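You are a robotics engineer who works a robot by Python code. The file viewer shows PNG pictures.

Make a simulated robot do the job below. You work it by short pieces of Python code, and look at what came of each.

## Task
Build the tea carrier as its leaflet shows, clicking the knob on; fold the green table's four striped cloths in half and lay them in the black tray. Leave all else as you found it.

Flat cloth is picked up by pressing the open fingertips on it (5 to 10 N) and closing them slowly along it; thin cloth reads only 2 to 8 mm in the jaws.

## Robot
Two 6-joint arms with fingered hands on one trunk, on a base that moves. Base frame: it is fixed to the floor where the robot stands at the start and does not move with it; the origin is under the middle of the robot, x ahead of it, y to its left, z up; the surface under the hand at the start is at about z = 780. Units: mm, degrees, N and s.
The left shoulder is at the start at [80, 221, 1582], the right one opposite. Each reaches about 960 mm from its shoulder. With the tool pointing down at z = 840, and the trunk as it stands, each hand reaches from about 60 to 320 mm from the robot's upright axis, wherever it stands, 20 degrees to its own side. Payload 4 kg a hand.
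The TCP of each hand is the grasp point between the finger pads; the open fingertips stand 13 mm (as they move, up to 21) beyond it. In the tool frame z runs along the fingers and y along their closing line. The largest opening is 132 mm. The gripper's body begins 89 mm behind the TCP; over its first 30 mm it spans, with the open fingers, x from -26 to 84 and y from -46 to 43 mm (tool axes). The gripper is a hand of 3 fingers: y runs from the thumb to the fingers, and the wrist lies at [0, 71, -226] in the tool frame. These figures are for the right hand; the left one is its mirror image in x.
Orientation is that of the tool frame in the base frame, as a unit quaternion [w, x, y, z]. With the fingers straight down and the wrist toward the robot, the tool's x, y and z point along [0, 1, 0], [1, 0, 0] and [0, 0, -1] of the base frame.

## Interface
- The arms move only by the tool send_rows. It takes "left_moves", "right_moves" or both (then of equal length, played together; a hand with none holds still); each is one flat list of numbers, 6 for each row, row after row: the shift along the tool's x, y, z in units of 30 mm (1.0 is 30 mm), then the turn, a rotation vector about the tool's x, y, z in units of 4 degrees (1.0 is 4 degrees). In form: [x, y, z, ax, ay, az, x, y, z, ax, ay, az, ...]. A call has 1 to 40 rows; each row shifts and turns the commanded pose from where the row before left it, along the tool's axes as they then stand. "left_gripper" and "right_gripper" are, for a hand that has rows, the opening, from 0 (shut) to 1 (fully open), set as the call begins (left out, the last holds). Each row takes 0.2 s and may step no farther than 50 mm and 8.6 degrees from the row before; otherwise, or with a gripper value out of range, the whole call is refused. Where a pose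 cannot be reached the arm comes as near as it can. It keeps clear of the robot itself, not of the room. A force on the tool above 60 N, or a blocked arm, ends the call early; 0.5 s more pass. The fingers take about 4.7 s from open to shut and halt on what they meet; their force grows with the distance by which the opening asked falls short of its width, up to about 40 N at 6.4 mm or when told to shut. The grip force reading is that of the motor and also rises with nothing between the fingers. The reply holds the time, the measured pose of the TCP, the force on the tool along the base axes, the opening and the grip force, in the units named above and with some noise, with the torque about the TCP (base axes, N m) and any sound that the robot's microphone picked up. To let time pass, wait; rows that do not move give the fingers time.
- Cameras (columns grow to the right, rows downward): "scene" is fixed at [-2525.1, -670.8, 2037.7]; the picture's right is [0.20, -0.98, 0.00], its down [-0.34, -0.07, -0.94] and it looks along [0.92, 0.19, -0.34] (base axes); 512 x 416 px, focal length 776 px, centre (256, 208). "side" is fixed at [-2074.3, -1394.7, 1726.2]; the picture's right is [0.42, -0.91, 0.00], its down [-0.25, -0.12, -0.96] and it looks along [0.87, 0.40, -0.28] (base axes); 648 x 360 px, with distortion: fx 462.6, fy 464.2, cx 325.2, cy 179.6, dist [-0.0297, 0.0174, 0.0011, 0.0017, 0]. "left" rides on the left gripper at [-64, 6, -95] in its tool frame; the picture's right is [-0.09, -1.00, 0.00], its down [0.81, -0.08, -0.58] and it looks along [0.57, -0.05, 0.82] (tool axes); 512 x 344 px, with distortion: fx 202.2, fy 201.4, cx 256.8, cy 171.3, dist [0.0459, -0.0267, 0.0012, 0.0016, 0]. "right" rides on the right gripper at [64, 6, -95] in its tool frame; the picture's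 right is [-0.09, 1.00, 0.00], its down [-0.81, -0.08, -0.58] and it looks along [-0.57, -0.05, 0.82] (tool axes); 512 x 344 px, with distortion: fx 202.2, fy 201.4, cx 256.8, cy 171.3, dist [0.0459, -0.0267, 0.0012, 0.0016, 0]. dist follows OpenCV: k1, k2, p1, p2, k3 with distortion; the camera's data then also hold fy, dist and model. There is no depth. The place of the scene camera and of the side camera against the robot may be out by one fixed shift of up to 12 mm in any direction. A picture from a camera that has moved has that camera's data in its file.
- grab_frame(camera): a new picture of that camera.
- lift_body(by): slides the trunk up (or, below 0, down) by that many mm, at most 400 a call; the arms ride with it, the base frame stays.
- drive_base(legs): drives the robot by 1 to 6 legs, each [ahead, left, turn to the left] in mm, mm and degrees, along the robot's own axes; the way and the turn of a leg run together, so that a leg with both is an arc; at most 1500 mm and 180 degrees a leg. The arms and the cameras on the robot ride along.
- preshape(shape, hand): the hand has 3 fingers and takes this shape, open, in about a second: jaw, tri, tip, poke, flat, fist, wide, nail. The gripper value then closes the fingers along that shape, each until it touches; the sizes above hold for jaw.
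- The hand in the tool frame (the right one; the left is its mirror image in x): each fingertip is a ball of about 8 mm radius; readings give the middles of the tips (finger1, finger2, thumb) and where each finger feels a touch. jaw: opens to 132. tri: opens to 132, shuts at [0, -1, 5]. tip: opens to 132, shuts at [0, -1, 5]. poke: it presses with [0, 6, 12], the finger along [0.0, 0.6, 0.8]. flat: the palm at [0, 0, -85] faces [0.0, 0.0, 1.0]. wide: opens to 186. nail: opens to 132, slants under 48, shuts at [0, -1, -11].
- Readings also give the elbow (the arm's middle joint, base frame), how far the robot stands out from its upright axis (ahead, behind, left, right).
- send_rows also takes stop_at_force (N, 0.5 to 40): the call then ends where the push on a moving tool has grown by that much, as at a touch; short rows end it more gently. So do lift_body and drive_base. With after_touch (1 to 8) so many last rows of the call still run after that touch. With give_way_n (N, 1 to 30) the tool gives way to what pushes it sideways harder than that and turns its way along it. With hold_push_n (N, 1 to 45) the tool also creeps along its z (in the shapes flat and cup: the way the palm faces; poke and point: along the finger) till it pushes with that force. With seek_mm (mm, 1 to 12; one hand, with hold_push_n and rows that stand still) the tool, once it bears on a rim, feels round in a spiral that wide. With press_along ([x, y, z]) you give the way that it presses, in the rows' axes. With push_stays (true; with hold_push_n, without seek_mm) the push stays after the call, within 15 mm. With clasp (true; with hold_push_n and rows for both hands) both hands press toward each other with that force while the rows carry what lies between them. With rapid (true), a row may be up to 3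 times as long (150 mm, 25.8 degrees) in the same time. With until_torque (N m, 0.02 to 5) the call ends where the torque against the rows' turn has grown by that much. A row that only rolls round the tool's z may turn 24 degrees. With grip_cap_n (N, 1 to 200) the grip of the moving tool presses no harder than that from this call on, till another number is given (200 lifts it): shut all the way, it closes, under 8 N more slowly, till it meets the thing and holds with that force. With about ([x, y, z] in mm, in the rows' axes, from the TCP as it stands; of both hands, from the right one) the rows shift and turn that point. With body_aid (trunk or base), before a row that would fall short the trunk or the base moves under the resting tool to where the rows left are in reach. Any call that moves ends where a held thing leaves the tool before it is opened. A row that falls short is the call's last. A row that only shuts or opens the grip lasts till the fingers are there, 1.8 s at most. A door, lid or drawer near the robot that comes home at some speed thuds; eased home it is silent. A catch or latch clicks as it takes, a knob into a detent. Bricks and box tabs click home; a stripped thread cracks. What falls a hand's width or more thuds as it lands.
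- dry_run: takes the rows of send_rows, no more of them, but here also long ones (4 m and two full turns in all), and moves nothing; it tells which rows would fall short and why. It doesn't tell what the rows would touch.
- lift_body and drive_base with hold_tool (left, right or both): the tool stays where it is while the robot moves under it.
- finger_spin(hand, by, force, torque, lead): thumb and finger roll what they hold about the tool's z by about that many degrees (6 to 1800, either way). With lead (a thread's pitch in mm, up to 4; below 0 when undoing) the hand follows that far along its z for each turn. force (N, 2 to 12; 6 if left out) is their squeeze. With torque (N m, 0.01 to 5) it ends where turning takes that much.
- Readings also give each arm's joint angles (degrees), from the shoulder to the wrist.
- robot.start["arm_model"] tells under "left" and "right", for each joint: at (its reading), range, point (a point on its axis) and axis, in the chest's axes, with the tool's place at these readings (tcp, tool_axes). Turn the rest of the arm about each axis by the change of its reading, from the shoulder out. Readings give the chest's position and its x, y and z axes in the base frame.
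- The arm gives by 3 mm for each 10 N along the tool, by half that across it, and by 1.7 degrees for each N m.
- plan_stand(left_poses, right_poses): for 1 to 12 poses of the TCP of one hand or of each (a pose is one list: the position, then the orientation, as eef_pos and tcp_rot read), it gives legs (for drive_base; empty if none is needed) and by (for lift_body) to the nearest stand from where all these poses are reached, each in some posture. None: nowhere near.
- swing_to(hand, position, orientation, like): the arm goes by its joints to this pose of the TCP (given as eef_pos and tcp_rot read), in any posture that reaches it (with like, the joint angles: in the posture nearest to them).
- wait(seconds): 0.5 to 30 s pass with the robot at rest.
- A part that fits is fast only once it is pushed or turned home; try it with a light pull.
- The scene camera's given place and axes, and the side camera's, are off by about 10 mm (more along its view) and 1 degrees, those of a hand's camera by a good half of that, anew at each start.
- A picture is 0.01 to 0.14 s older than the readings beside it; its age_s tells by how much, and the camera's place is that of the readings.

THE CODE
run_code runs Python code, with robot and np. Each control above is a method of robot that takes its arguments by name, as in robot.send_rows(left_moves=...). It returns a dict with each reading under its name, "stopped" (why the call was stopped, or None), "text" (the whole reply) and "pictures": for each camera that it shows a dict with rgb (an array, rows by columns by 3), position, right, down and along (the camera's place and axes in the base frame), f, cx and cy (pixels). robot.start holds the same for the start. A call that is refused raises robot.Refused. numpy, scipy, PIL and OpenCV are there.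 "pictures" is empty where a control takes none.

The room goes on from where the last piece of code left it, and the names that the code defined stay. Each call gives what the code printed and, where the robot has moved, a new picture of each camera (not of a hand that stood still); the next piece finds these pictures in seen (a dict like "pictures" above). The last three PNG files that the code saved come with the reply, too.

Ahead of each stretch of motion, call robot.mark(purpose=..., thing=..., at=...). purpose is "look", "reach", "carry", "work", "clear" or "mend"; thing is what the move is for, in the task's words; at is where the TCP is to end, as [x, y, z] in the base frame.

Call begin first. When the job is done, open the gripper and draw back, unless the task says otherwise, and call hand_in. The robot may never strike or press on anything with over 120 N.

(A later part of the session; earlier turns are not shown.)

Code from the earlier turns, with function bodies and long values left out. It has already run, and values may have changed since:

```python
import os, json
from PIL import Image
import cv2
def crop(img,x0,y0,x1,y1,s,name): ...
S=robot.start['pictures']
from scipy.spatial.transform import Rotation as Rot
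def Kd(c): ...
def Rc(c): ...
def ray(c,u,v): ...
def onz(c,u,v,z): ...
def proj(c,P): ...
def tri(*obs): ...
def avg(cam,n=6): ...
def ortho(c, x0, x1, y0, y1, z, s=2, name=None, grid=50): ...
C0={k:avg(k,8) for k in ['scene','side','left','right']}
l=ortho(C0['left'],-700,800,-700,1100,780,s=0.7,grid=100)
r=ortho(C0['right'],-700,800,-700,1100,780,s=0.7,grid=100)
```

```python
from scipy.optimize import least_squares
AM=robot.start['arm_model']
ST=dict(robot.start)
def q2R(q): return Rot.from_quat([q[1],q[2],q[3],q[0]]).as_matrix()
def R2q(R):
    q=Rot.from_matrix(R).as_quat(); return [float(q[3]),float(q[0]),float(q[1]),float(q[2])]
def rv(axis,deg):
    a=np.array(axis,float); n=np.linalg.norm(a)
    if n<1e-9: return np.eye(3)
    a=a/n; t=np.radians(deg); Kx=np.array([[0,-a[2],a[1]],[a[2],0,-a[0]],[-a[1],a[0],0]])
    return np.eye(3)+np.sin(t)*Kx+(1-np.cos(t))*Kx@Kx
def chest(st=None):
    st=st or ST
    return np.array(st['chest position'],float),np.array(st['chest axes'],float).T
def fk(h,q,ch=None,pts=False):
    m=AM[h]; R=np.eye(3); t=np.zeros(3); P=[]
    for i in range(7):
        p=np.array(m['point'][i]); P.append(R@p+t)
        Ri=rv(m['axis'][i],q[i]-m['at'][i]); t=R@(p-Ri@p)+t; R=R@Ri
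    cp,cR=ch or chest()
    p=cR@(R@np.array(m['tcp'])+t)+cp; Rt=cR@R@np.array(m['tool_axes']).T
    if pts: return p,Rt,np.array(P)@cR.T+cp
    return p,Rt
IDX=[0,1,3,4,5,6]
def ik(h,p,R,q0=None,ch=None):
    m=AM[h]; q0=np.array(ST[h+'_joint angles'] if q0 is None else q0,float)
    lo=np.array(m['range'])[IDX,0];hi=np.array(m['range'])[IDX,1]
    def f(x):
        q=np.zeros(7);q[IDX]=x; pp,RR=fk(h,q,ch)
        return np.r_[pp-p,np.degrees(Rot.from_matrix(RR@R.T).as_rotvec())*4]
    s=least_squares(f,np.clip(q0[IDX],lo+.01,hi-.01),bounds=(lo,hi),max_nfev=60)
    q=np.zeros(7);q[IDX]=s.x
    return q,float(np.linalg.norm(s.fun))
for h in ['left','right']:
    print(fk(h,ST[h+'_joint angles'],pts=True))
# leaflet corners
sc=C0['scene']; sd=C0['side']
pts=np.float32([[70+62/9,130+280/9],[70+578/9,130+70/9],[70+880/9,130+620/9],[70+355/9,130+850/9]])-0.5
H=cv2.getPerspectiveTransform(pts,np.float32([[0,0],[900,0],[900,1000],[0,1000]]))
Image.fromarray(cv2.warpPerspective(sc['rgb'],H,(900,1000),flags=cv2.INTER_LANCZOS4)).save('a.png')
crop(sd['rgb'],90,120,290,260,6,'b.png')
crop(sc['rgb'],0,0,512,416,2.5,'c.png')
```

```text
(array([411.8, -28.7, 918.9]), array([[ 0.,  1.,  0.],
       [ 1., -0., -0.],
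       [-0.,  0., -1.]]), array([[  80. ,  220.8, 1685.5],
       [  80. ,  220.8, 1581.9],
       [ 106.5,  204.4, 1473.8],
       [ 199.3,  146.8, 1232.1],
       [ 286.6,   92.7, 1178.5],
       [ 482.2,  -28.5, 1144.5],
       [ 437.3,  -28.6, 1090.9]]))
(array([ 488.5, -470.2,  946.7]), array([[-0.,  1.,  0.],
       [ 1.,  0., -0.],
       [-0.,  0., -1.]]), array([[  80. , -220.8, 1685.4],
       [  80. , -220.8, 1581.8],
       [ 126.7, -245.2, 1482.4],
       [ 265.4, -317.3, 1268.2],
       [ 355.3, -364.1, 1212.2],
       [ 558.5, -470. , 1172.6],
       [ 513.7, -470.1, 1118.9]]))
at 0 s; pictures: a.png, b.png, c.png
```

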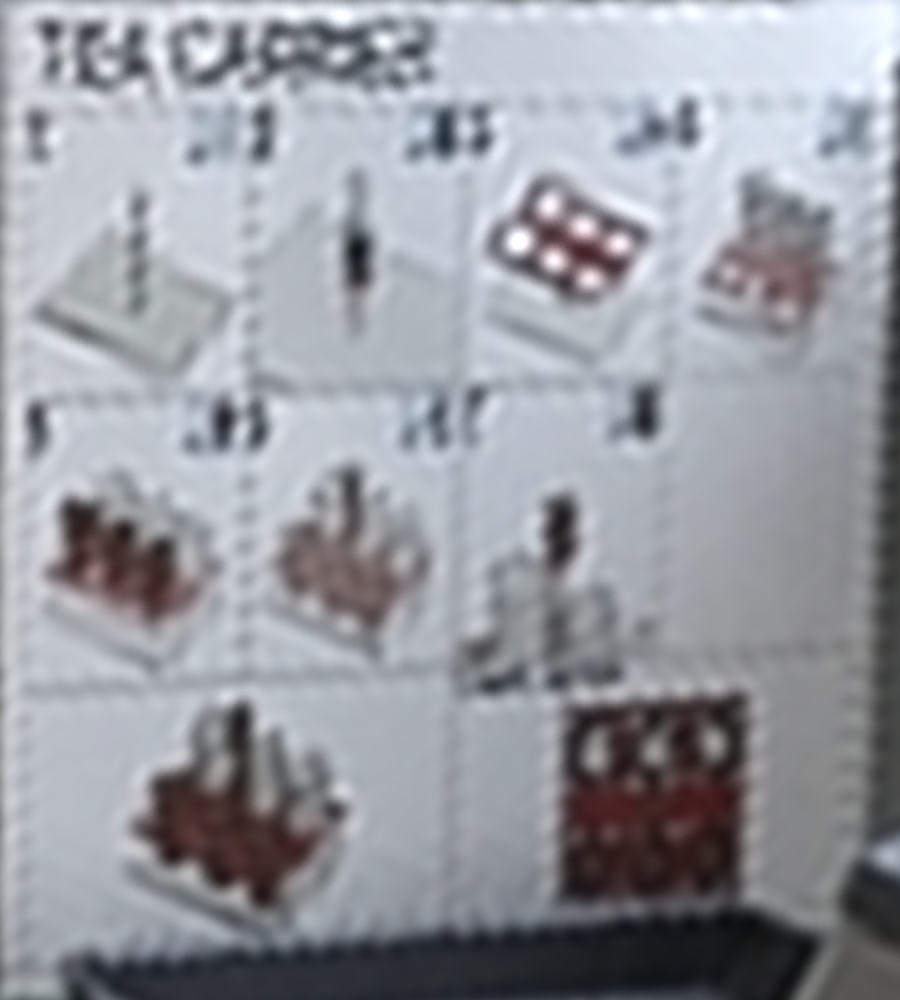

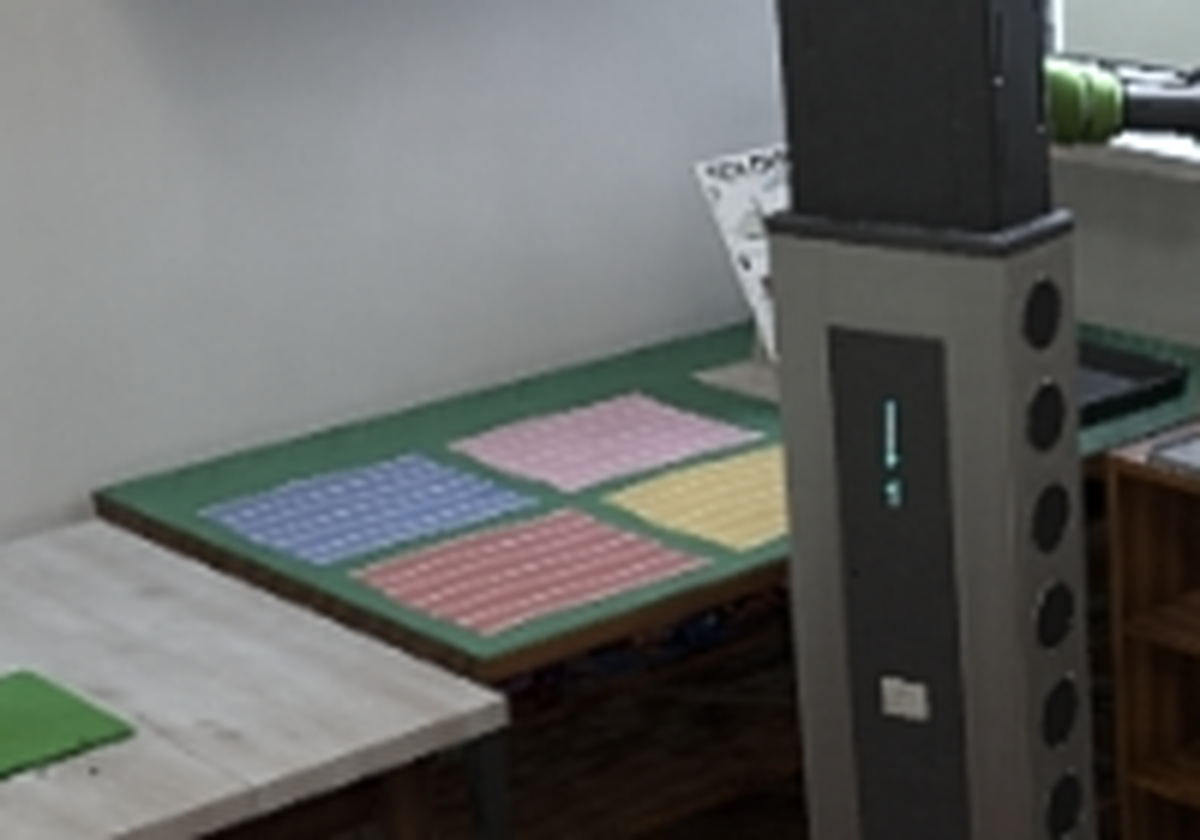

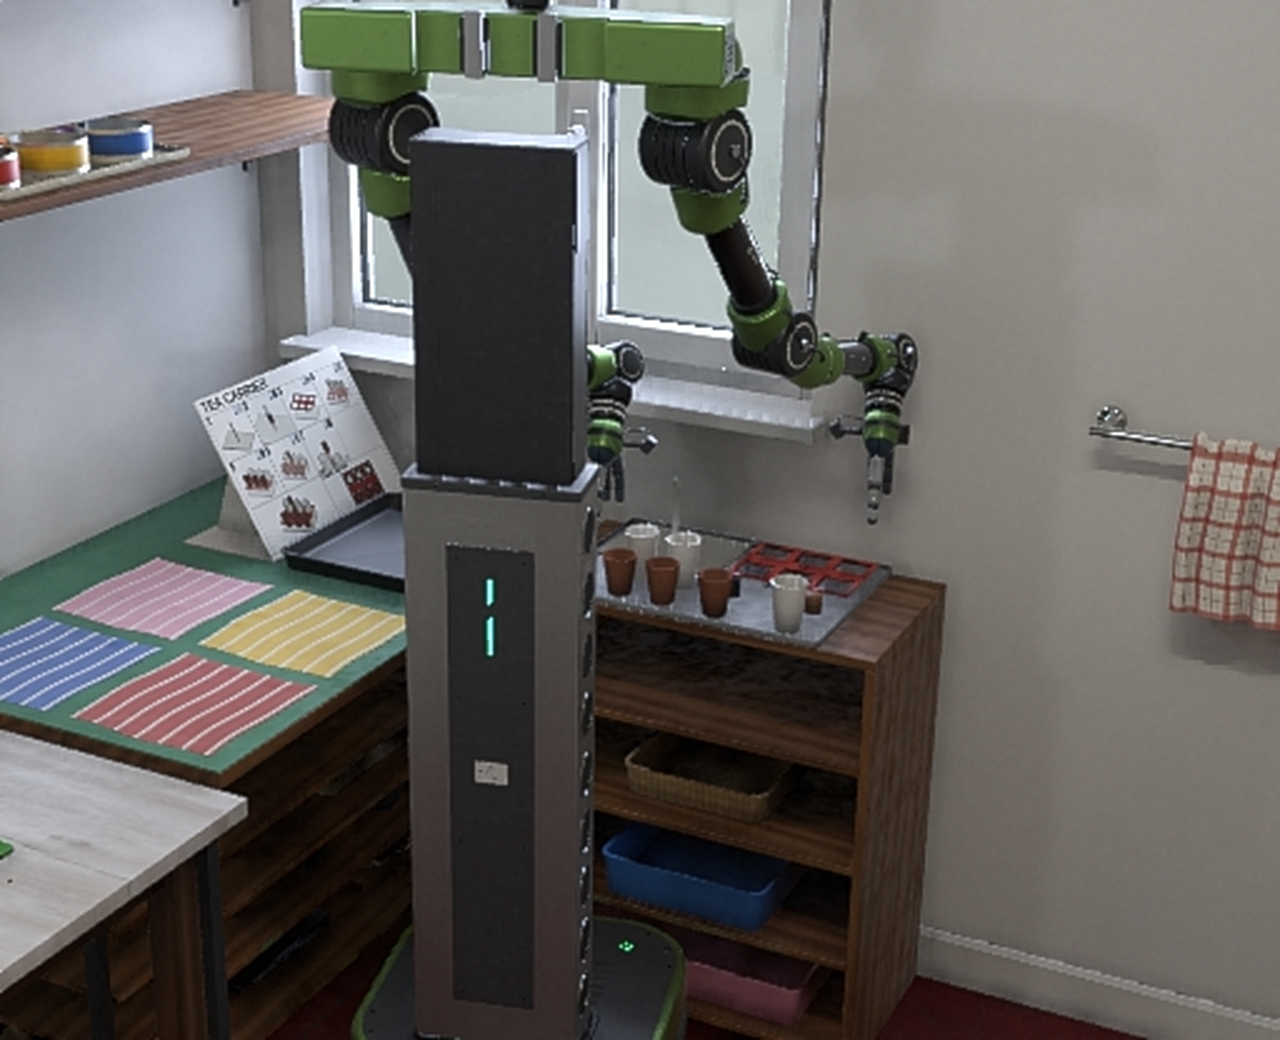

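```python
def cp_(x0,y0,s): return lambda X,Y:(x0+X/s-.5,y0+Y/s-.5)
sb=cp_(225,180,7); sC=cp_(0,180,6); sa=cp_(70,130,9); sF=cp_(0,0,2.5); d1=cp_(260,150,9); d2=cp_(90,120,6); hc=cp_(0,0,2.5)
OB={
'shFR':{'scene':sb(880,598),'side':d1(855,612),'right':hc(158,347)},
'shBR':{'scene':sb(1073,377),'side':d1(1160,462),'right':hc(780,424)},
'shFL':{'side':d1(132,410),'left':hc(665,503)},
'Rthumb':{'scene':sb(868,190),'side':d1(922,268)},
'Lthumb':{'side':d1(283,258)},
'pk1':{'scene':sC(382,256),'side':d2(637,392),'left':hc(638,853)},
'pk2':{'scene':sC(660,325),'side':d2(768,434),'left':hc(722,774)},
'pk3':{'scene':sC(414,456),'side':d2(570,492)},
'pk4':{'scene':sC(124,381),'side':d2(445,446)},
'y1':{'scene':sC(712,335),'left':hc(735,758)},
'y3':{'scene':sC(792,547),'side':d2(742,551),'left':hc(1138,684)},
'y4':{'scene':sC(472,465),'side':d2(600,498)},
'r1':{'scene':sC(452,486),'side':d2(575,509)},
'r2':{'scene':sC(765,567),'side':d2(713,561),'left':hc(1173,687)},
'r3':{'scene':sC(497,735),'side':d2(487,636)},
'r4':{'scene':sC(170,641),'side':d2(346,574)},
'b1':{'scene':sC(100,399),'side':d2(415,453)},
'b2':{'scene':sC(388,476),'side':d2(541,499)},
'b3':{'scene':sC(105,626),'side':d2(322,568)},
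'tc':{'scene':sC(530,775),'side':d2(485,657)},
'leafTL':{'scene':sa(62,280),'side':d2(694,162)},
'rodtop':{'scene':sb(318,78),'side':d1(556,185)},
'sillR':{'scene':sF(812,432),'side':d1(848,78)},
'tubetop':{'side':d1(287,308),'left':hc(609,422)},
'cup1top':{'scene':sb(161,287),'side':d1(358,337),'left':hc(744,194)},
'knobtop':{'scene':sb(705,397),'side':d1(784,448),'right':hc(311,48)},
}
known={'Rthumb':np.array(ST['right_eef_pos'])+q2R(ST['right_tcp_rot'])@np.array([0,-75,4]),'Lthumb':np.array(ST['left_eef_pos'])+q2R(ST['left_tcp_rot'])@np.array([0,-75,4])}
def adj(c,x):
    c=dict(c); R=Rot.from_rotvec(np.radians(x[:3])).as_matrix()@Rc(c)
    c['right'],c['down'],c['along']=R.T; c['position']=np.array(c['position'])+x[3:6]; return c
names=[n for n in OB if n not in known]; cams=['scene','side','left','right']
P0=np.array([tri(*[(C0[c],*uv) for c,uv in OB[n].items()])[0] for n in names])
tabpts=[n for n in names if n[0] in 'pyrb' and n[-1] in '1234']+['tc']
def res(x):
    cs={c:adj(C0[c],x[6*i:6*i+6]) for i,c in enumerate(cams)}
    P=dict(zip(names,x[26:].reshape(-1,3)));P.update(known); r=[]
    for n in OB:
        for c,uv in OB[n].items(): r+=list((proj(cs[c],P[n])[0]-uv)/0.7)
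    for i,c in enumerate(cams):
        s=1 if i<2 else .5
        r+=list(x[6*i:6*i+3]/(0.7*s))+list(x[6*i+3:6*i+6]/(10*s*s))
    r+=[(P[n][2]-x[24])/2 for n in tabpts]+[(P[n][2]-x[25])/1 for n in ['shFR','shBR','shFL']]
    return np.array(r)
s=least_squares(res,np.r_[np.zeros(24),760,780,P0.ravel()],loss='soft_l1')
print(s.cost); np.set_printoptions(precision=2); print(s.x[:24].reshape(4,6),s.x[24:26]); np.set_printoptions(precision=1)
ADJ={c:s.x[6*i:6*i+6] for i,c in enumerate(cams)}
PT=dict(zip(names,s.x[26:].reshape(-1,3)))
for n in PT: print(n,PT[n])
CA={c:adj(C0[c],ADJ[c]) for c in cams}
zt=s.x[24]
print('leaf BL',onz(CA['scene'],*sa(355,850),zt))
```

```text
7.136747059424819
[[-1.11  0.52 -0.01 -1.08 -1.62  0.59]
 [ 0.35  0.44  0.16  0.68  2.68 -3.52]
 [-0.09  0.01  0.05 -0.66  0.93 -0.73]
 [ 0.05 -0.05 -0.11  0.01  0.71 -0.12]] [779.32 776.71]
shFR [ 212.3 -507.7  776.9]
shBR [ 563.6 -593.5  776.6]
shFL [385.  125.9 776.7]
pk1 [348.2 737.9 779.9]
pk2 [281.1 499.8 779.1]
pk3 [ 37.7 572.3 779.1]
pk4 [105.5 810.7 779. ]
y1 [275.1 460.  779.5]
y3 [-33.7 290.  779.4]
y4 [ 34.4 530.5 779. ]
r1 [ -1.5 529.3 779.3]
r2 [-69.  293.9 779.4]
r3 [-309.6  365.5  779.1]
r4 [-244.4  601.2  779.5]
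b1 [ 69.9 811.4 779.8]
b2 [  2.8 575.8 779.7]
b3 [-234.1  647.3  778.8]
tc [-350.7  328.4  779.4]
leafTL [ 419.4  689.3 1041.5]
rodtop [ 598.9 -117.6  914.4]
sillR [ 592.6 -350.  1019. ]
tubetop [422.4  14.3 854.4]
cup1top [388.  -66.9 851.2]
knobtop [ 380.4 -389.2  816.7]
leaf BL [381.4 542.  779.3]
at 0 s; pictures: none, as the robot has not moved
```

```python
ANG=-14.5
U=np.array([np.cos(np.radians(ANG)),np.sin(np.radians(ANG)),0]); V=np.array([-U[1],U[0],0]); Z=np.array([0,0,1.])
def uv(p): p=np.array(p,float); return np.array([p@U,p@V,p[2]])
def xy(u,v,z): return u*U+v*V+z*Z
def Rdown(yaw,tx=0,ty=0):
    # yaw: heading of the tool's y axis in the room frame (0 = toward the window wall)
    a=np.radians(yaw+ANG); y=np.array([np.cos(a),np.sin(a),0]); z=-Z; x=np.cross(y,z)
    return np.array([x,y,z]).T@rv([1,0,0],tx)@rv([0,1,0],ty)
def iks(h,p,R,ch=None):
    out=[]
    for q4 in (-90,0,90):
      for q5 in (-60,60):
        for q6 in (-110,0,110):
            q,e=ik(h,p,R,[0,20,0,60,q4,q5,q6],ch)
            if e<1 and not any(np.abs(q-o).max()<3 for o in out): out.append(q)
    return out
for n in PT: 
    if n[:2] in('sh','ro','si','tu','cu','kn','le','tc'): print(n,uv(PT[n]))
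for h in ['left','right']:
  for nm,p in [('rod',[599,-118,930]),('spacer',[420,-240,810])]:
    for yaw in [0,45,90,135,180,225,270,315]:
        print(h,nm,yaw,[np.round(q[IDX]).astype(int).tolist() for q in iks(h,np.array(p,float),Rdown(yaw))])
```

```text
shFR [ 332.6 -438.4  776.9]
shBR [ 694.3 -433.5  776.6]
shFL [341.2 218.2 776.7]
tc [-421.7  230.1  779.4]
leafTL [ 233.4  772.3 1041.5]
rodtop [609.2  36.1 914.4]
sillR [ 661.4 -190.4 1019. ]
tubetop [405.4 119.6 854.4]
cup1top [392.4  32.4 851.2]
knobtop [ 465.8 -281.6  816.7]
left rod 0 []
left rod 45 []
left rod 90 []
left rod 135 [[-30, 34, 39, -151, 41, -47], [-30, 34, 39, 29, -41, 133]]
left rod 180 [[-35, 33, 41, -22, -38, -146], [-35, 33, 41, 158, 38, 34]]
left rod 225 []
left rod 270 []
left rod 315 []
left spacer 0 []
left spacer 45 []
left spacer 90 []
left spacer 135 []
left spacer 180 []
left spacer 225 []
left spacer 270 []
left spacer 315 []
right rod 0 []
right rod 45 []
right rod 90 [[-18, 36, 35, -33, -95, -54], [-18, 36, 35, 147, 95, 126]]
right rod 135 [[-19, 23, 58, -41, -75, -93], [-19, 23, 58, 139, 75, 87]]
right rod 180 [[-15, 14, 70, -24, -51, -141], [-15, 14, 70, 156, 51, 39]]
right rod 225 [[-8, 14, 71, -161, 48, -30], [-8, 14, 71, 19, -48, 150]]
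right rod 270 [[-4, 21, 60, -140, 71, -81], [-4, 21, 60, 40, -71, 99]]
right rod 315 [[-4, 34, 39, -145, 93, -121], [-4, 34, 39, 35, -93, 59]]
right spacer 0 [[5, 13, 50, 6, -102, 9]]
right spacer 45 [[-2, 11, 52, -18, -100, -25], [-2, 12, 52, 162, 100, 155]]
right spacer 90 [[-8, 4, 62, -37, -85, -58], [-8, 4, 62, 143, 85, 122]]
right spacer 135 [[-8, -5, 71, -44, -58, -91], [-8, -5, 71, 136, 58, 89]]
right spacer 180 [[0, -10, 77, -19, -29, -152], [0, -10, 77, 161, 29, 28]]
right spacer 225 [[11, -8, 75, -140, 42, -66], [11, -8, 75, 40, -42, 114]]
right spacer 270 [[15, 0, 67, -138, 73, -106], [15, 0, 67, 42, -73, 74]]
right spacer 315 [[12, 8, 56, -152, 94, -138], [12, 8, 56, 28, -94, 42]]
at 0 s; pictures: none, as the robot has not moved
```

```python
from scipy.spatial.transform import Slerp
LOG=[]
def upd(r):
    for k,v in r.items():
        if k!='pictures': ST[k]=v
    LOG.append({k:v for k,v in r.items() if k!='pictures'})
    return r
def pose(h): return np.array(ST[h+'_eef_pos'],float),q2R(ST[h+'_tcp_rot'])
def brief(h,r=None):
    p,R=pose(h)
    print(h,'t',ST['time'],'uvz',uv(p),'xyz',p,'F',ST[h+'_contact_force'],'M',ST[h+'_moment'],'w',ST[h+'_grip_width'],'gf',ST[h+'_gripper_force'],'q',ST[h+'_joint angles'],'stop',ST['stopped'])
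    extra=[l for l in ST['text'].split('\n') if ('sound' in l or 'touch' in l or 'heard' in l or 'click' in l)]
    if extra: print('   ',extra)
def dense(wps,blend=40):
    # wps: list of (p,R); a polyline with rounded corners
    P=np.array([w[0] for w in wps],float); Rs=Rot.from_matrix([w[1] for w in wps])
    L=[max(np.linalg.norm(P[i+1]-P[i]),np.degrees((Rs[i].inv()*Rs[i+1]).magnitude())*5.5,1e-3) for i in range(len(P)-1)]
    s=np.r_[0,np.cumsum(L)]; sl=Slerp(s,Rs)
    def lin(t): return np.array([np.interp(t,s,P[:,k]) for k in range(3)]).T
    ts=np.linspace(0,s[-1],max(20,int(s[-1]/1.5))); pp=lin(ts); RR=sl(np.clip(ts,0,s[-1])).as_matrix()
    for i in range(1,len(P)-1):
        b=blend[i-1] if hasattr(blend,'__len__') else blend
        b=min(b,L[i-1]*.5 if i>1 else L[i-1]*.8,L[i]*.5 if i<len(P)-2 else L[i]*.8)
        if b<1: continue
        m=np.abs(ts-s[i])<b; w=((ts[m]-s[i]+b)/(2*b))[:,None]
        A=lin(s[i]-b);B=lin(s[i]+b); pp[m]=(1-w)**2*A+2*w*(1-w)*P[i]+w**2*B
        ra=(Rs[i].inv()*sl(s[i]-b)).as_rotvec(); rb=(Rs[i].inv()*sl(s[i]+b)).as_rotvec()
        if m.any(): RR[m]=(Rs[i]*Rot.from_rotvec((1-w)**2*ra+w**2*rb)).as_matrix()
    return pp,RR
def timed(pp,RR,step=42,astep=7.5,n=None,ease=True):
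    r=Rot.from_matrix(RR)
    d=np.maximum(np.linalg.norm(np.diff(pp,axis=0),axis=1)/step,np.degrees((r[:-1].inv()*r[1:]).magnitude())/astep)+1e-9
    s=np.r_[0,np.cumsum(d)]
    def prof(n):
        w=np.ones(n)
        if ease and n>=4: w[0]=.5;w[-1]=.35;w[-2]=.75
        elif ease and n>=2: w[-1]=.6
        return w
    k=1
    while prof(k).sum()<s[-1]: k+=1
    k=max(k,n or 0); w=prof(k); t=np.clip(np.cumsum(w)/w.sum()*s[-1],0,s[-1])
    P=np.array([np.interp(t,s,pp[:,j]) for j in range(3)]).T
    return list(zip(P,Slerp(s,r)(t).as_matrix()))
def rows_of(start,poses):
    p,R=start; out=[]
    for p2,R2 in poses:
        out+=list(R.T@(p2-p)/30)+list(np.degrees(Rot.from_matrix(R.T@R2).as_rotvec())/4); p,R=p2,R2
    return [float(x) for x in out]
def plan(h,wps,blend=40,start=None,**k):
    return timed(*dense([start or pose(h)]+[(np.array(p,float),R) for p,R in wps],blend),**k)
def go(h,wps,grip=None,blend=40,step=42,astep=7.5,n=None,hold=0,ease=True,**kw):
    ps=plan(h,wps,blend,step=step,astep=astep,n=n,ease=ease); rows=rows_of(pose(h),ps)+[0.]*6*hold
    assert len(rows)<=240,len(rows)/6
    a={h+'_moves':rows}
    if grip is not None: a[h+'_gripper']=float(grip)
    r=upd(robot.send_rows(**a,**kw)); brief(h); return r
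def camT(h,p,R):
    p0=np.array(robot.start[h+'_eef_pos']);R0=q2R(robot.start[h+'_tcp_rot']);c=dict(robot.start['pictures'][h])
    M=R@R0.T; c['position']=p+M@(c['position']-p0)
    for k in('right','down','along'): c[k]=M@c[k]
    return c
def trace(h,poses,ch=None,q0=None,show=True):
    q=np.array(ST[h+'_joint angles'] if q0 is None else q0,float); out=[]
    for p,R in poses:
        q,e=ik(h,p,R,q,ch); out.append((q,e))
    if show:
        Q=np.array([o[0][IDX] for o in out]); print('rows',len(out),'maxerr',round(max(o[1] for o in out),1),'qmin',Q.min(0),'qmax',Q.max(0),'last',Q[-1],'maxjump',np.abs(np.diff(Q,axis=0)).max(0) if len(Q)>1 else '')
    return out
nL=np.cos(np.radians(30))*-V+0.5*Z; cL=(PT['leafTL']+np.array([381.4,542,779.3]))/2+135*U
print(cL,uv(cL))
p0,R0=pose('left'); c=camT('left',np.zeros(3),np.eye(3)); Rct=Rc(c); pct=c['position']
for roll in range(-90,91,15):
    a=-nL; d=Z-a*(a@Z); d/=np.linalg.norm(d); Rw=np.array([np.cross(d,a),d,a]).T@rv([0,0,1],roll)@rv([1,0,0],8)
    R=Rw@Rct.T; p=cL+nL*235-R@pct
    q,e=ik('left',p,R); print(roll,p,q,round(e,1),np.degrees(Rot.from_matrix(R0.T@R).magnitude()).round(),proj(camT('left',p,R),cL))
```

```text
[531.1 581.8 910.4] [368.5 696.3 910.4]
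-90 [521.4 474.6 971.9] [ 34.3  -6.9   0.   88.4  16.4 -53.9  -2.6] 0.0 80.0 [[256.8 199.7]]
-75 [520.3 472.6 968. ] [ 33.2  -3.7   0.   89.9   7.4 -68.1  -5.5] 0.0 66.0 [[256.8 199.7]]
-60 [518.1 471.  964.3] [ 31.1   0.4   0.   89.1  -1.  -80.5 -10. ] 0.0 52.0 [[256.8 199.7]]
-45 [515.  469.9 961.1] [ 28.4   5.    0.   86.1  -9.7 -90.9 -15.9] 0.0 40.0 [[256.8 199.7]]
-30 [511.2 469.4 958.7] [ 25.3   9.8   0.   81.  -18.8 -99.  -22.6] 0.0 29.0 [[256.8 199.7]]
-15 [506.9 469.6 957.2] [  22.1   14.8    0.    73.8  -28.3 -104.6  -29.9] 0.0 23.0 [[256.8 199.7]]
0 [502.4 470.4 956.6] [  19.    19.8    0.    64.6  -38.  -107.8  -37. ] 0.0 26.0 [[256.8 199.7]]
15 [498.1 471.8 957.1] [  16.    25.1    0.    53.1  -47.4 -109.   -43.1] 0.0 36.0 [[256.8 199.7]]
30 [494.2 473.7 958.6] [  13.3   31.5    0.    37.6  -56.  -108.3  -46.9] 0.0 48.0 [[256.8 199.7]]
45 [491. 476. 961.] [  10.8   42.2    0.    12.1  -62.8 -104.3  -44.6] 5.2 62.0 [[256.8 199.7]]
60 [488.8 478.4 964.1] [   8.7   40.2    0.    12.1  -72.7 -104.4  -53.6] 19.9 76.0 [[256.8 199.7]]
75 [487.6 480.9 967.7] [   6.8   37.9    0.    12.1  -82.7 -103.2  -63. ] 31.3 90.0 [[256.8 199.7]]
90 [487.5 483.2 971.6] [   5.3   35.3    0.    12.1  -92.9 -100.8  -72.4] 38.6 104.0 [[256.8 199.7]]
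at 0 s; pictures: none, as the robot has not moved
```

```python
a=-nL; d=Z-a*(a@Z); d/=np.linalg.norm(d); Rw=np.array([np.cross(d,a),d,a]).T@rv([0,0,1],-15)@rv([1,0,0],6)
R=Rw@Rct.T; p=cL+nL*225-R@pct
ps=plan('left',[(p,R)]); trace('left',ps)
print(robot.dry_run(left_moves=rows_of(pose('left'),ps))['text'])
robot.mark(purpose='look',thing="the tea carrier's leaflet",at=p.tolist())
r=go('left',[(p,R)])
print(r['text'])
L1=avg('left',10)
im=L1['rgb'][::-1,::-1]
crop(im,76,0,436,344,3.5,'a.png')
```

```text
rows 14 maxerr 31.6 qmin [ -30.     4.9   66.2  -29.7 -115.   -28.8] qmax [  22.4   15.4   81.4   19.9 -103.    33.3] last [  22.4   15.4   72.2  -29.7 -103.   -28.8] maxjump [4.8 3.  3.8 5.2 3.8 6.4]
left hand would fall short: row 1, 2, 3, 4, 5, 6, 7, 8, 9 (row 1: joint 5 at its end (1 is at the shoulder); short by 17.0 mm and 1.0 degrees; another posture of the arm reaches the last pose; with body_aid the robot looks for a place from which the rows are in reach)
left fingertips at the last pose, as now bent (base frame): [[578.0, 456.0, 962.0], [581.0, 479.0, 969.0], [437.0, 498.0, 937.0]]
left t 1.6 uvz [407.8  78.7 916.7] xyz [414.5 -25.9 916.7] F [0.2, -0.3, 0.4] M [0.06, 0.01, 0.01] w 131.9 gf 0.0 q [-31.6, 15.6, 0.0, 66.1, 21.5, -115.2, 34.9] stop None
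time: 1.6
left_eef_pos: [414.5, -25.9, 916.7]
left_tcp_rot: [0.001, 0.707, 0.707, 0.004]
left_contact_force: [0.2, -0.3, 0.4]
left_moment: [0.06, 0.01, 0.01]
left_grip_width: 131.9
left_gripper_force: 0.0
left_shape: jaw
left_fingertips: [[-11.4, 74.5, 5.1], [11.5, 74.2, 4.4], [0.4, -74.6, 3.9]]
left_joint angles: [-31.6, 15.6, 0.0, 66.1, 21.5, -115.2, 34.9]
left_elbow: [197.0, 149.0, 1231.0]
left hand out of reach, approached as far as the arm can: row 1 (row 1: joint 5 at its end (1 is at the shoulder); short by 17.0 mm and 1.0 degrees)
right_eef_pos: [490.4, -471.6, 944.4]
right_tcp_rot: [-0.001, 0.707, 0.707, 0.0]
right_contact_force: [0.5, -0.1, 0.0]
right_moment: [0.02, 0.08, 0.0]
right_grip_width: 131.9
right_gripper_force: 0.0
right_shape: jaw
right_fingertips: [[10.8, 73.1, 5.4], [-11.7, 74.2, 5.3], [0.1, -75.3, 4.3]]
right_joint angles: [27.6, 28.0, 0.0, 52.0, -19.2, -115.4, -30.3]
right_elbow: [266.0, -318.0, 1269.0]
left joints allow a turn about the tool's z of: [0.0, -130.0]
trunk travel left (down, up): [-834.0, 6.0]
robot x, y, heading: [2.3, -1.3, 0.0]
stands out: [630.0, 290.0, 320.0, 530.0]
chest position: [3.9, -1.9, 1581.7]
chest axes: [[1.0, 0.0, -0.0024], [0.0, 1.0, 0.0012], [0.0024, -0.0012, 1.0]]
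at 2 s; pictures: scene, left, side, a.png
```

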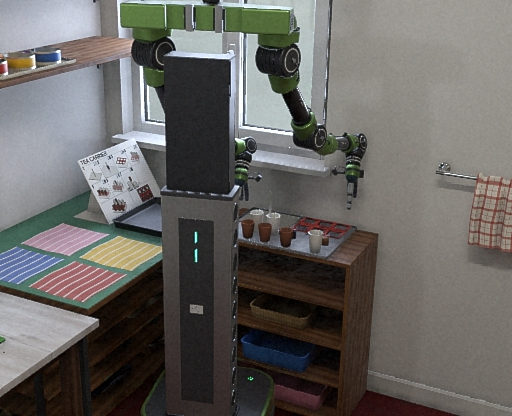

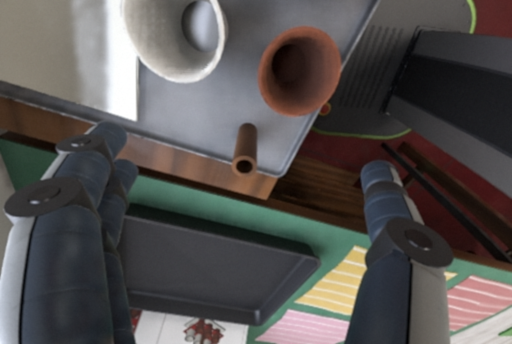

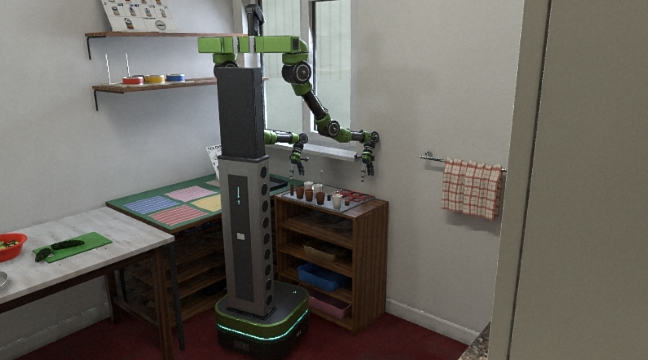

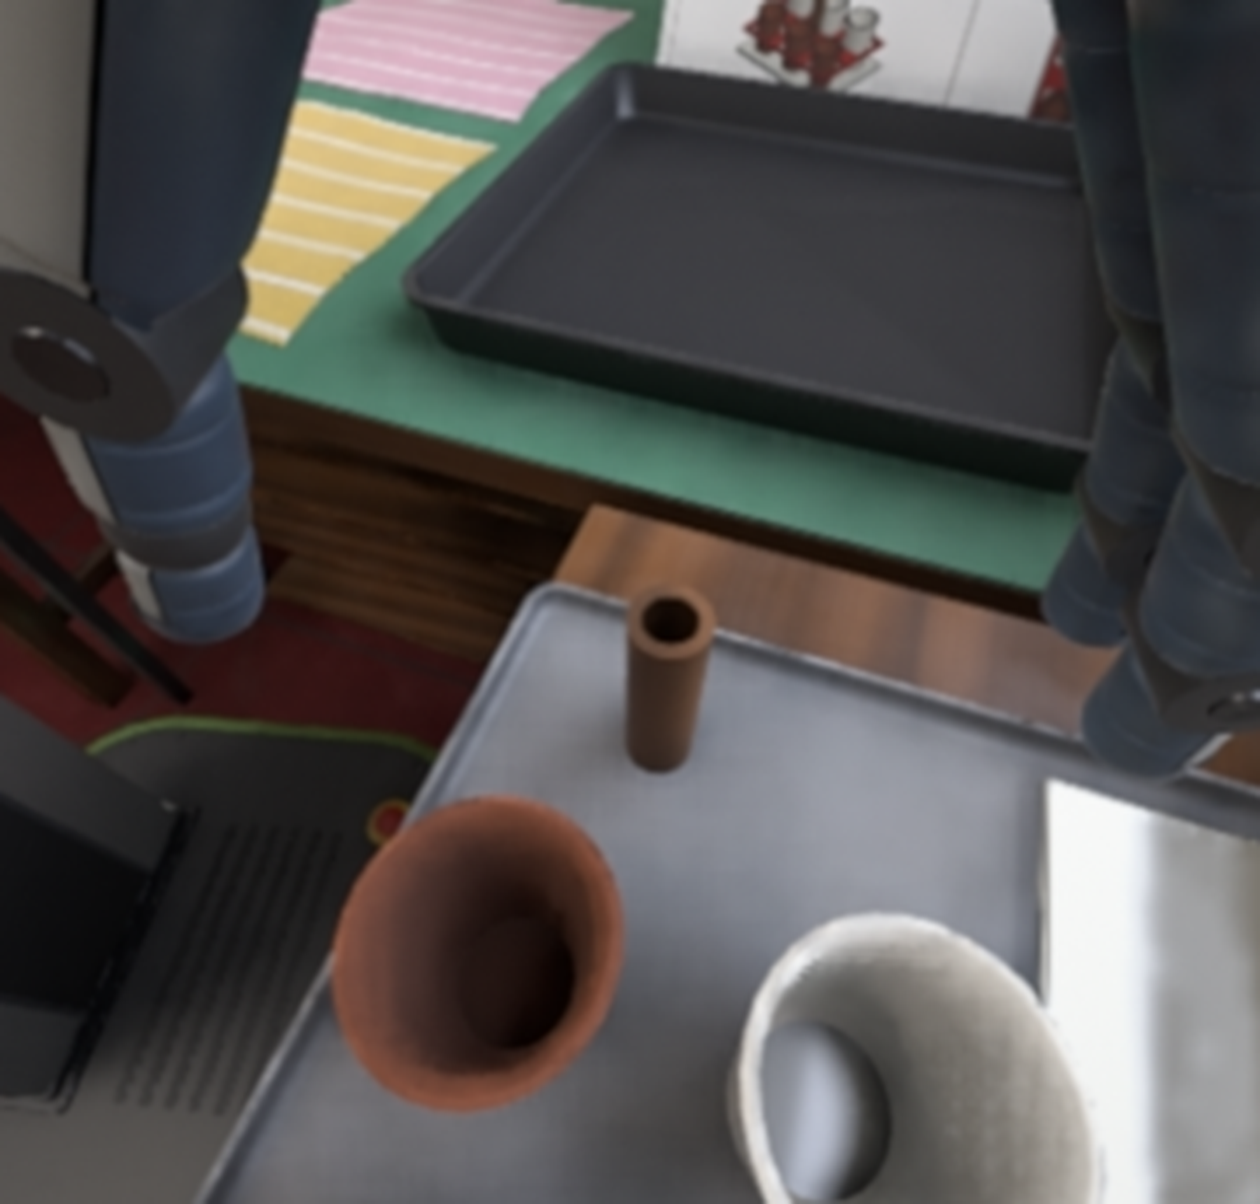

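```python
def jdense(h,wps,qs=None,ch=None,q0=None,start=None,N=60):
    # joint-space path through the waypoints; the ends match the Cartesian poses exactly
    q=np.array(ST[h+'_joint angles'] if q0 is None else q0,float); Q=[q]
    for i,(p,R) in enumerate(wps):
        seed=q if (qs is None or qs[i] is None) else qs[i]
        q,e=ik(h,np.array(p,float),R,seed,ch); assert e<1,('unreachable',i,e,q); Q.append(q)
    Q=np.array(Q); s=np.r_[0,np.cumsum(np.linalg.norm(np.diff(Q,axis=0),axis=1)+1e-6)]
    from scipy.interpolate import PchipInterpolator
    t=np.linspace(0,s[-1],N*len(wps)); QQ=PchipInterpolator(s,Q)(t)
    F=[fk(h,q,ch) for q in QQ]; pp=np.array([f[0] for f in F]); RR=np.array([f[1] for f in F])
    p0,R0=start or pose(h); w=np.clip(1-t/s[1],0,1)[:,None]
    pp=pp+w*(p0-pp[0]); RR=(Rot.from_rotvec(w*Rot.from_matrix(R0@RR[0].T).as_rotvec())*Rot.from_matrix(RR)).as_matrix()
    return pp,RR,QQ
def send(h,ps,grip=None,hold=0,check=True,**kw):
    rows=rows_of(pose(h),ps)+[0.]*6*hold
    assert len(rows)<=240,len(rows)/6
    a={h+'_moves':rows}
    if check:
        t=robot.dry_run(**a)['text']
        assert 'short' not in t,t
    if grip is not None: a[h+'_gripper']=float(grip)
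    r=upd(robot.send_rows(**a,**kw)); brief(h); return r
def go(h,wps,grip=None,blend=40,step=42,astep=7.5,n=None,hold=0,ease=True,**kw):
    return send(h,plan(h,wps,blend,step=step,astep=astep,n=n,ease=ease),grip,hold,**kw)
pL,RL=p,R
pp,RR,QQ=jdense('left',[(pL,RL)]); ps=timed(pp,RR)
print(np.array([uv(x[0]) for x in ps]))
print(robot.dry_run(left_moves=rows_of(pose('left'),ps))['text'])
```

```text
[[418.9  95.9 916.2]
 [438.5 131.8 915.9]
 [454.4 169.5 916.4]
 [466.5 208.5 917.6]
 [474.7 248.6 919.4]
 [478.9 289.2 921.8]
 [479.1 330.  924.7]
 [475.2 370.6 928. ]
 [467.4 410.6 931.7]
 [455.9 449.6 935.7]
 [440.6 487.4 940. ]
 [421.8 523.4 944.6]
 [399.8 557.6 949.5]
 [381.3 581.7 953.3]
 [372.1 592.6 955.2]]
every row is in reach
left fingertips at the last pose, as now bent (base frame): [[580.0, 456.0, 960.0], [583.0, 478.0, 968.0], [438.0, 497.0, 936.0]]
at 2 s; pictures: scene, side
```

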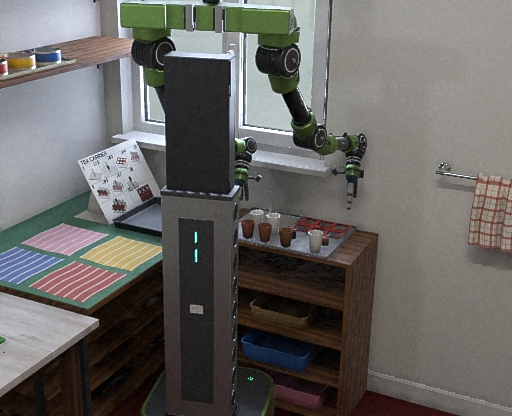

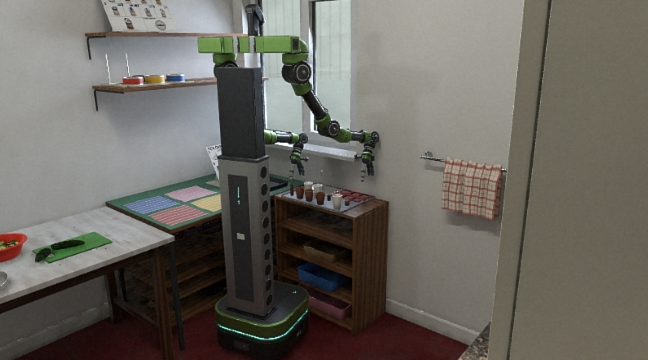

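```python
robot.mark(purpose='look',thing="the tea carrier's leaflet",at=pL.tolist())
r=send('left',ps)
L1=avg('left',12)
im=L1['rgb'][::-1,::-1]
crop(im,76,0,436,344,3.5,'a.png')
```

```text
left t 5.1 uvz [372.5 593.4 954.3] xyz [509.2 481.2 954.3] F [0.3, 0.2, 0.2] M [-0.04, 0.03, 0.02] w 131.9 gf 0.0 q [22.8, 15.1, 0.0, 72.8, -29.6, -103.0, -29.6] stop None
at 5 s; pictures: scene, left, side, a.png
```

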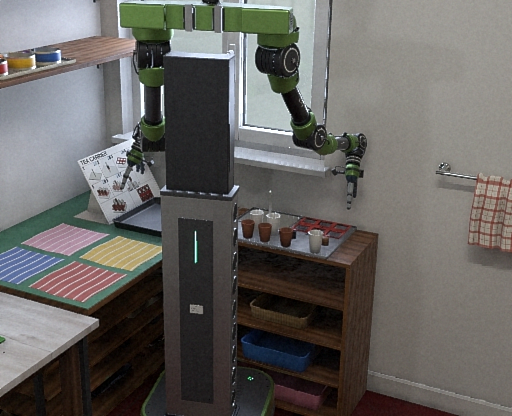

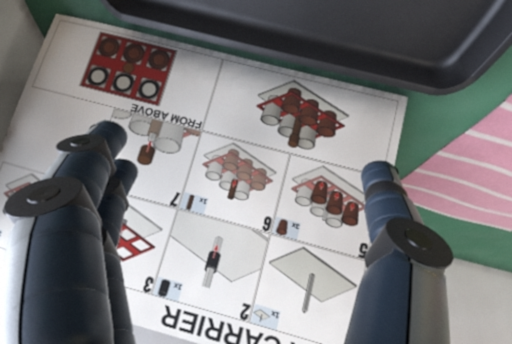

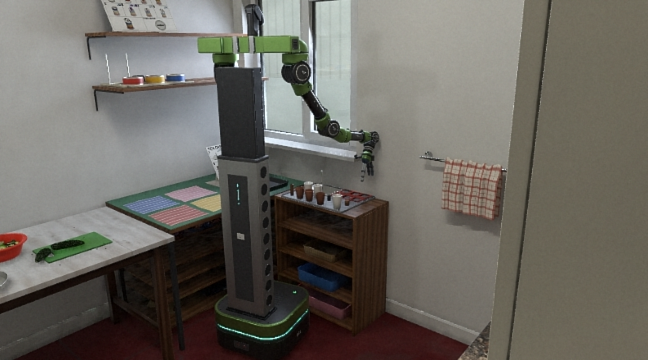

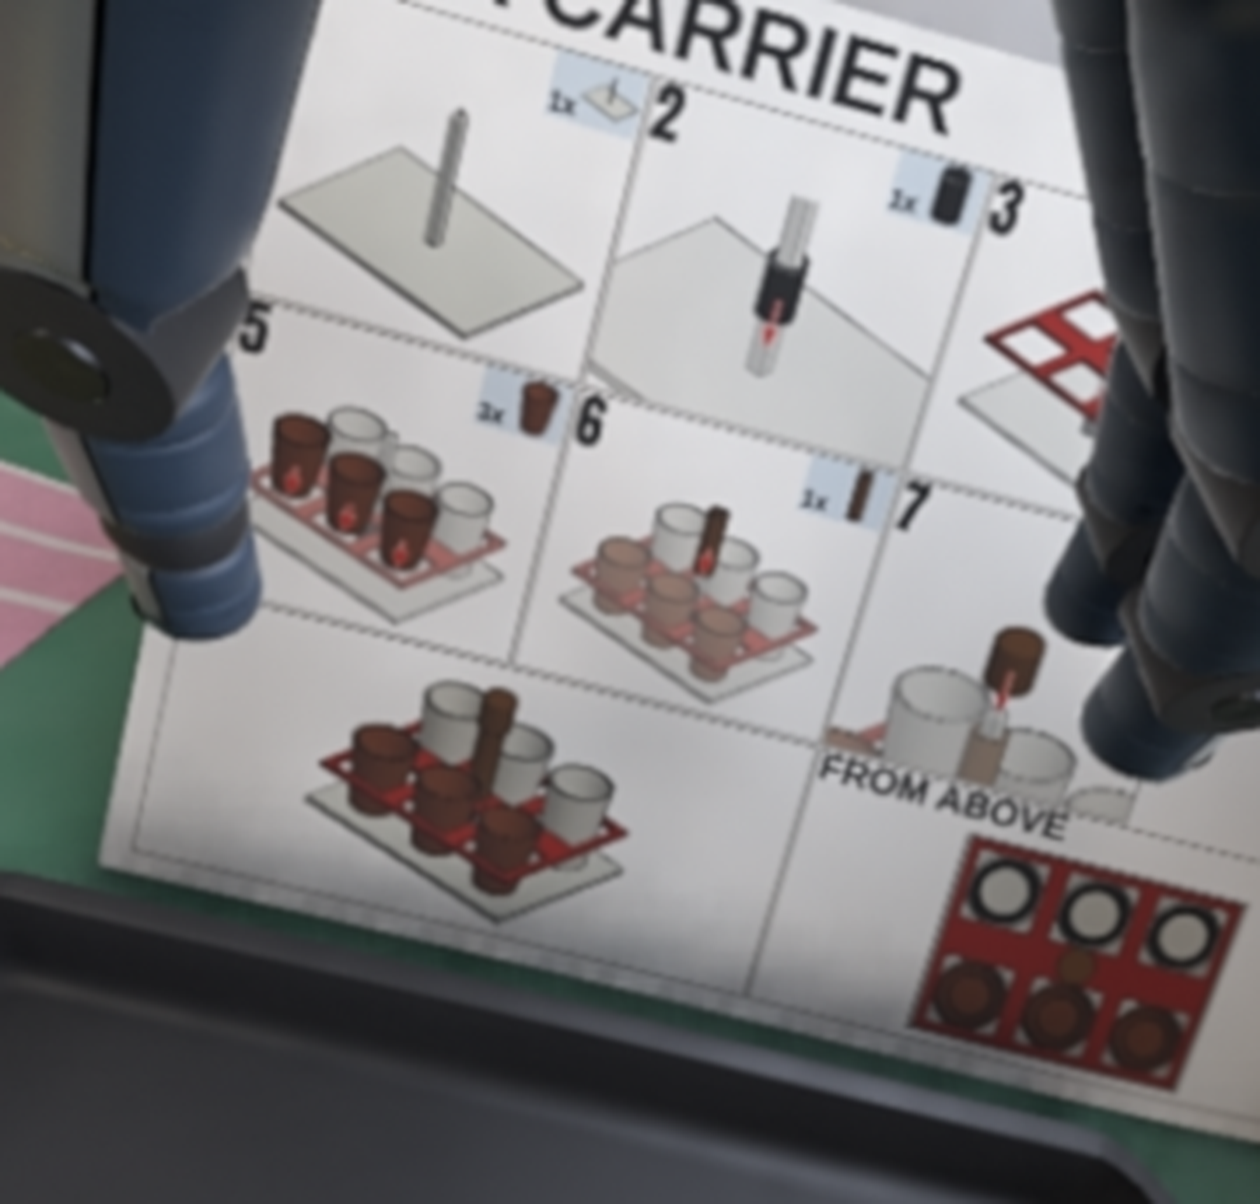

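```python
def planeview(c,o,ex,ey,w,h,s):
    X,Y=np.meshgrid(np.arange(0,w,1/s),np.arange(0,h,1/s))
    P=o+X.ravel()[:,None]*ex+Y.ravel()[:,None]*ey
    q=(P-np.array(c['position']))@Rc(c); K,d=Kd(c)
    zz=np.maximum(q[:,2],1e-3);x=q[:,0]/zz;y=q[:,1]/zz;r2=x*x+y*y
    k=1+d[0]*r2+d[1]*r2*r2
    xd=x*k+2*d[2]*x*y+d[3]*(r2+2*x*x); yd=y*k+d[2]*(r2+2*y*y)+2*d[3]*x*y
    u=K[0,0]*xd+K[0,2];v=K[1,1]*yd+K[1,2]; u[(q[:,2]<1)|(r2>3.2)]=-99
    return cv2.remap(np.ascontiguousarray(c['rgb']),u.reshape(X.shape).astype(np.float32),v.reshape(X.shape).astype(np.float32),cv2.INTER_CUBIC)
def sharp(im,sig=3,a=1.0):
    return np.clip(im.astype(float)*(1+a)-a*cv2.GaussianBlur(im,(0,0),sig),0,255).astype(np.uint8)
ey=-(np.cos(np.radians(30))*Z+0.5*V)
o=PT['leafTL']-20*U-0*ey
Image.fromarray(sharp(planeview(L1,o,U,ey,430,320,3),4)).save('a.png')
Image.fromarray(sharp(planeview(L1,o+200*U+110*ey,U,ey,180,200,6),7)).save('b.png')
Image.fromarray(sharp(planeview(L1,o+20*U+100*ey,U,ey,210,200,6),7)).save('c.png')
```

```text
at 5 s; pictures: a.png, b.png, c.png
```

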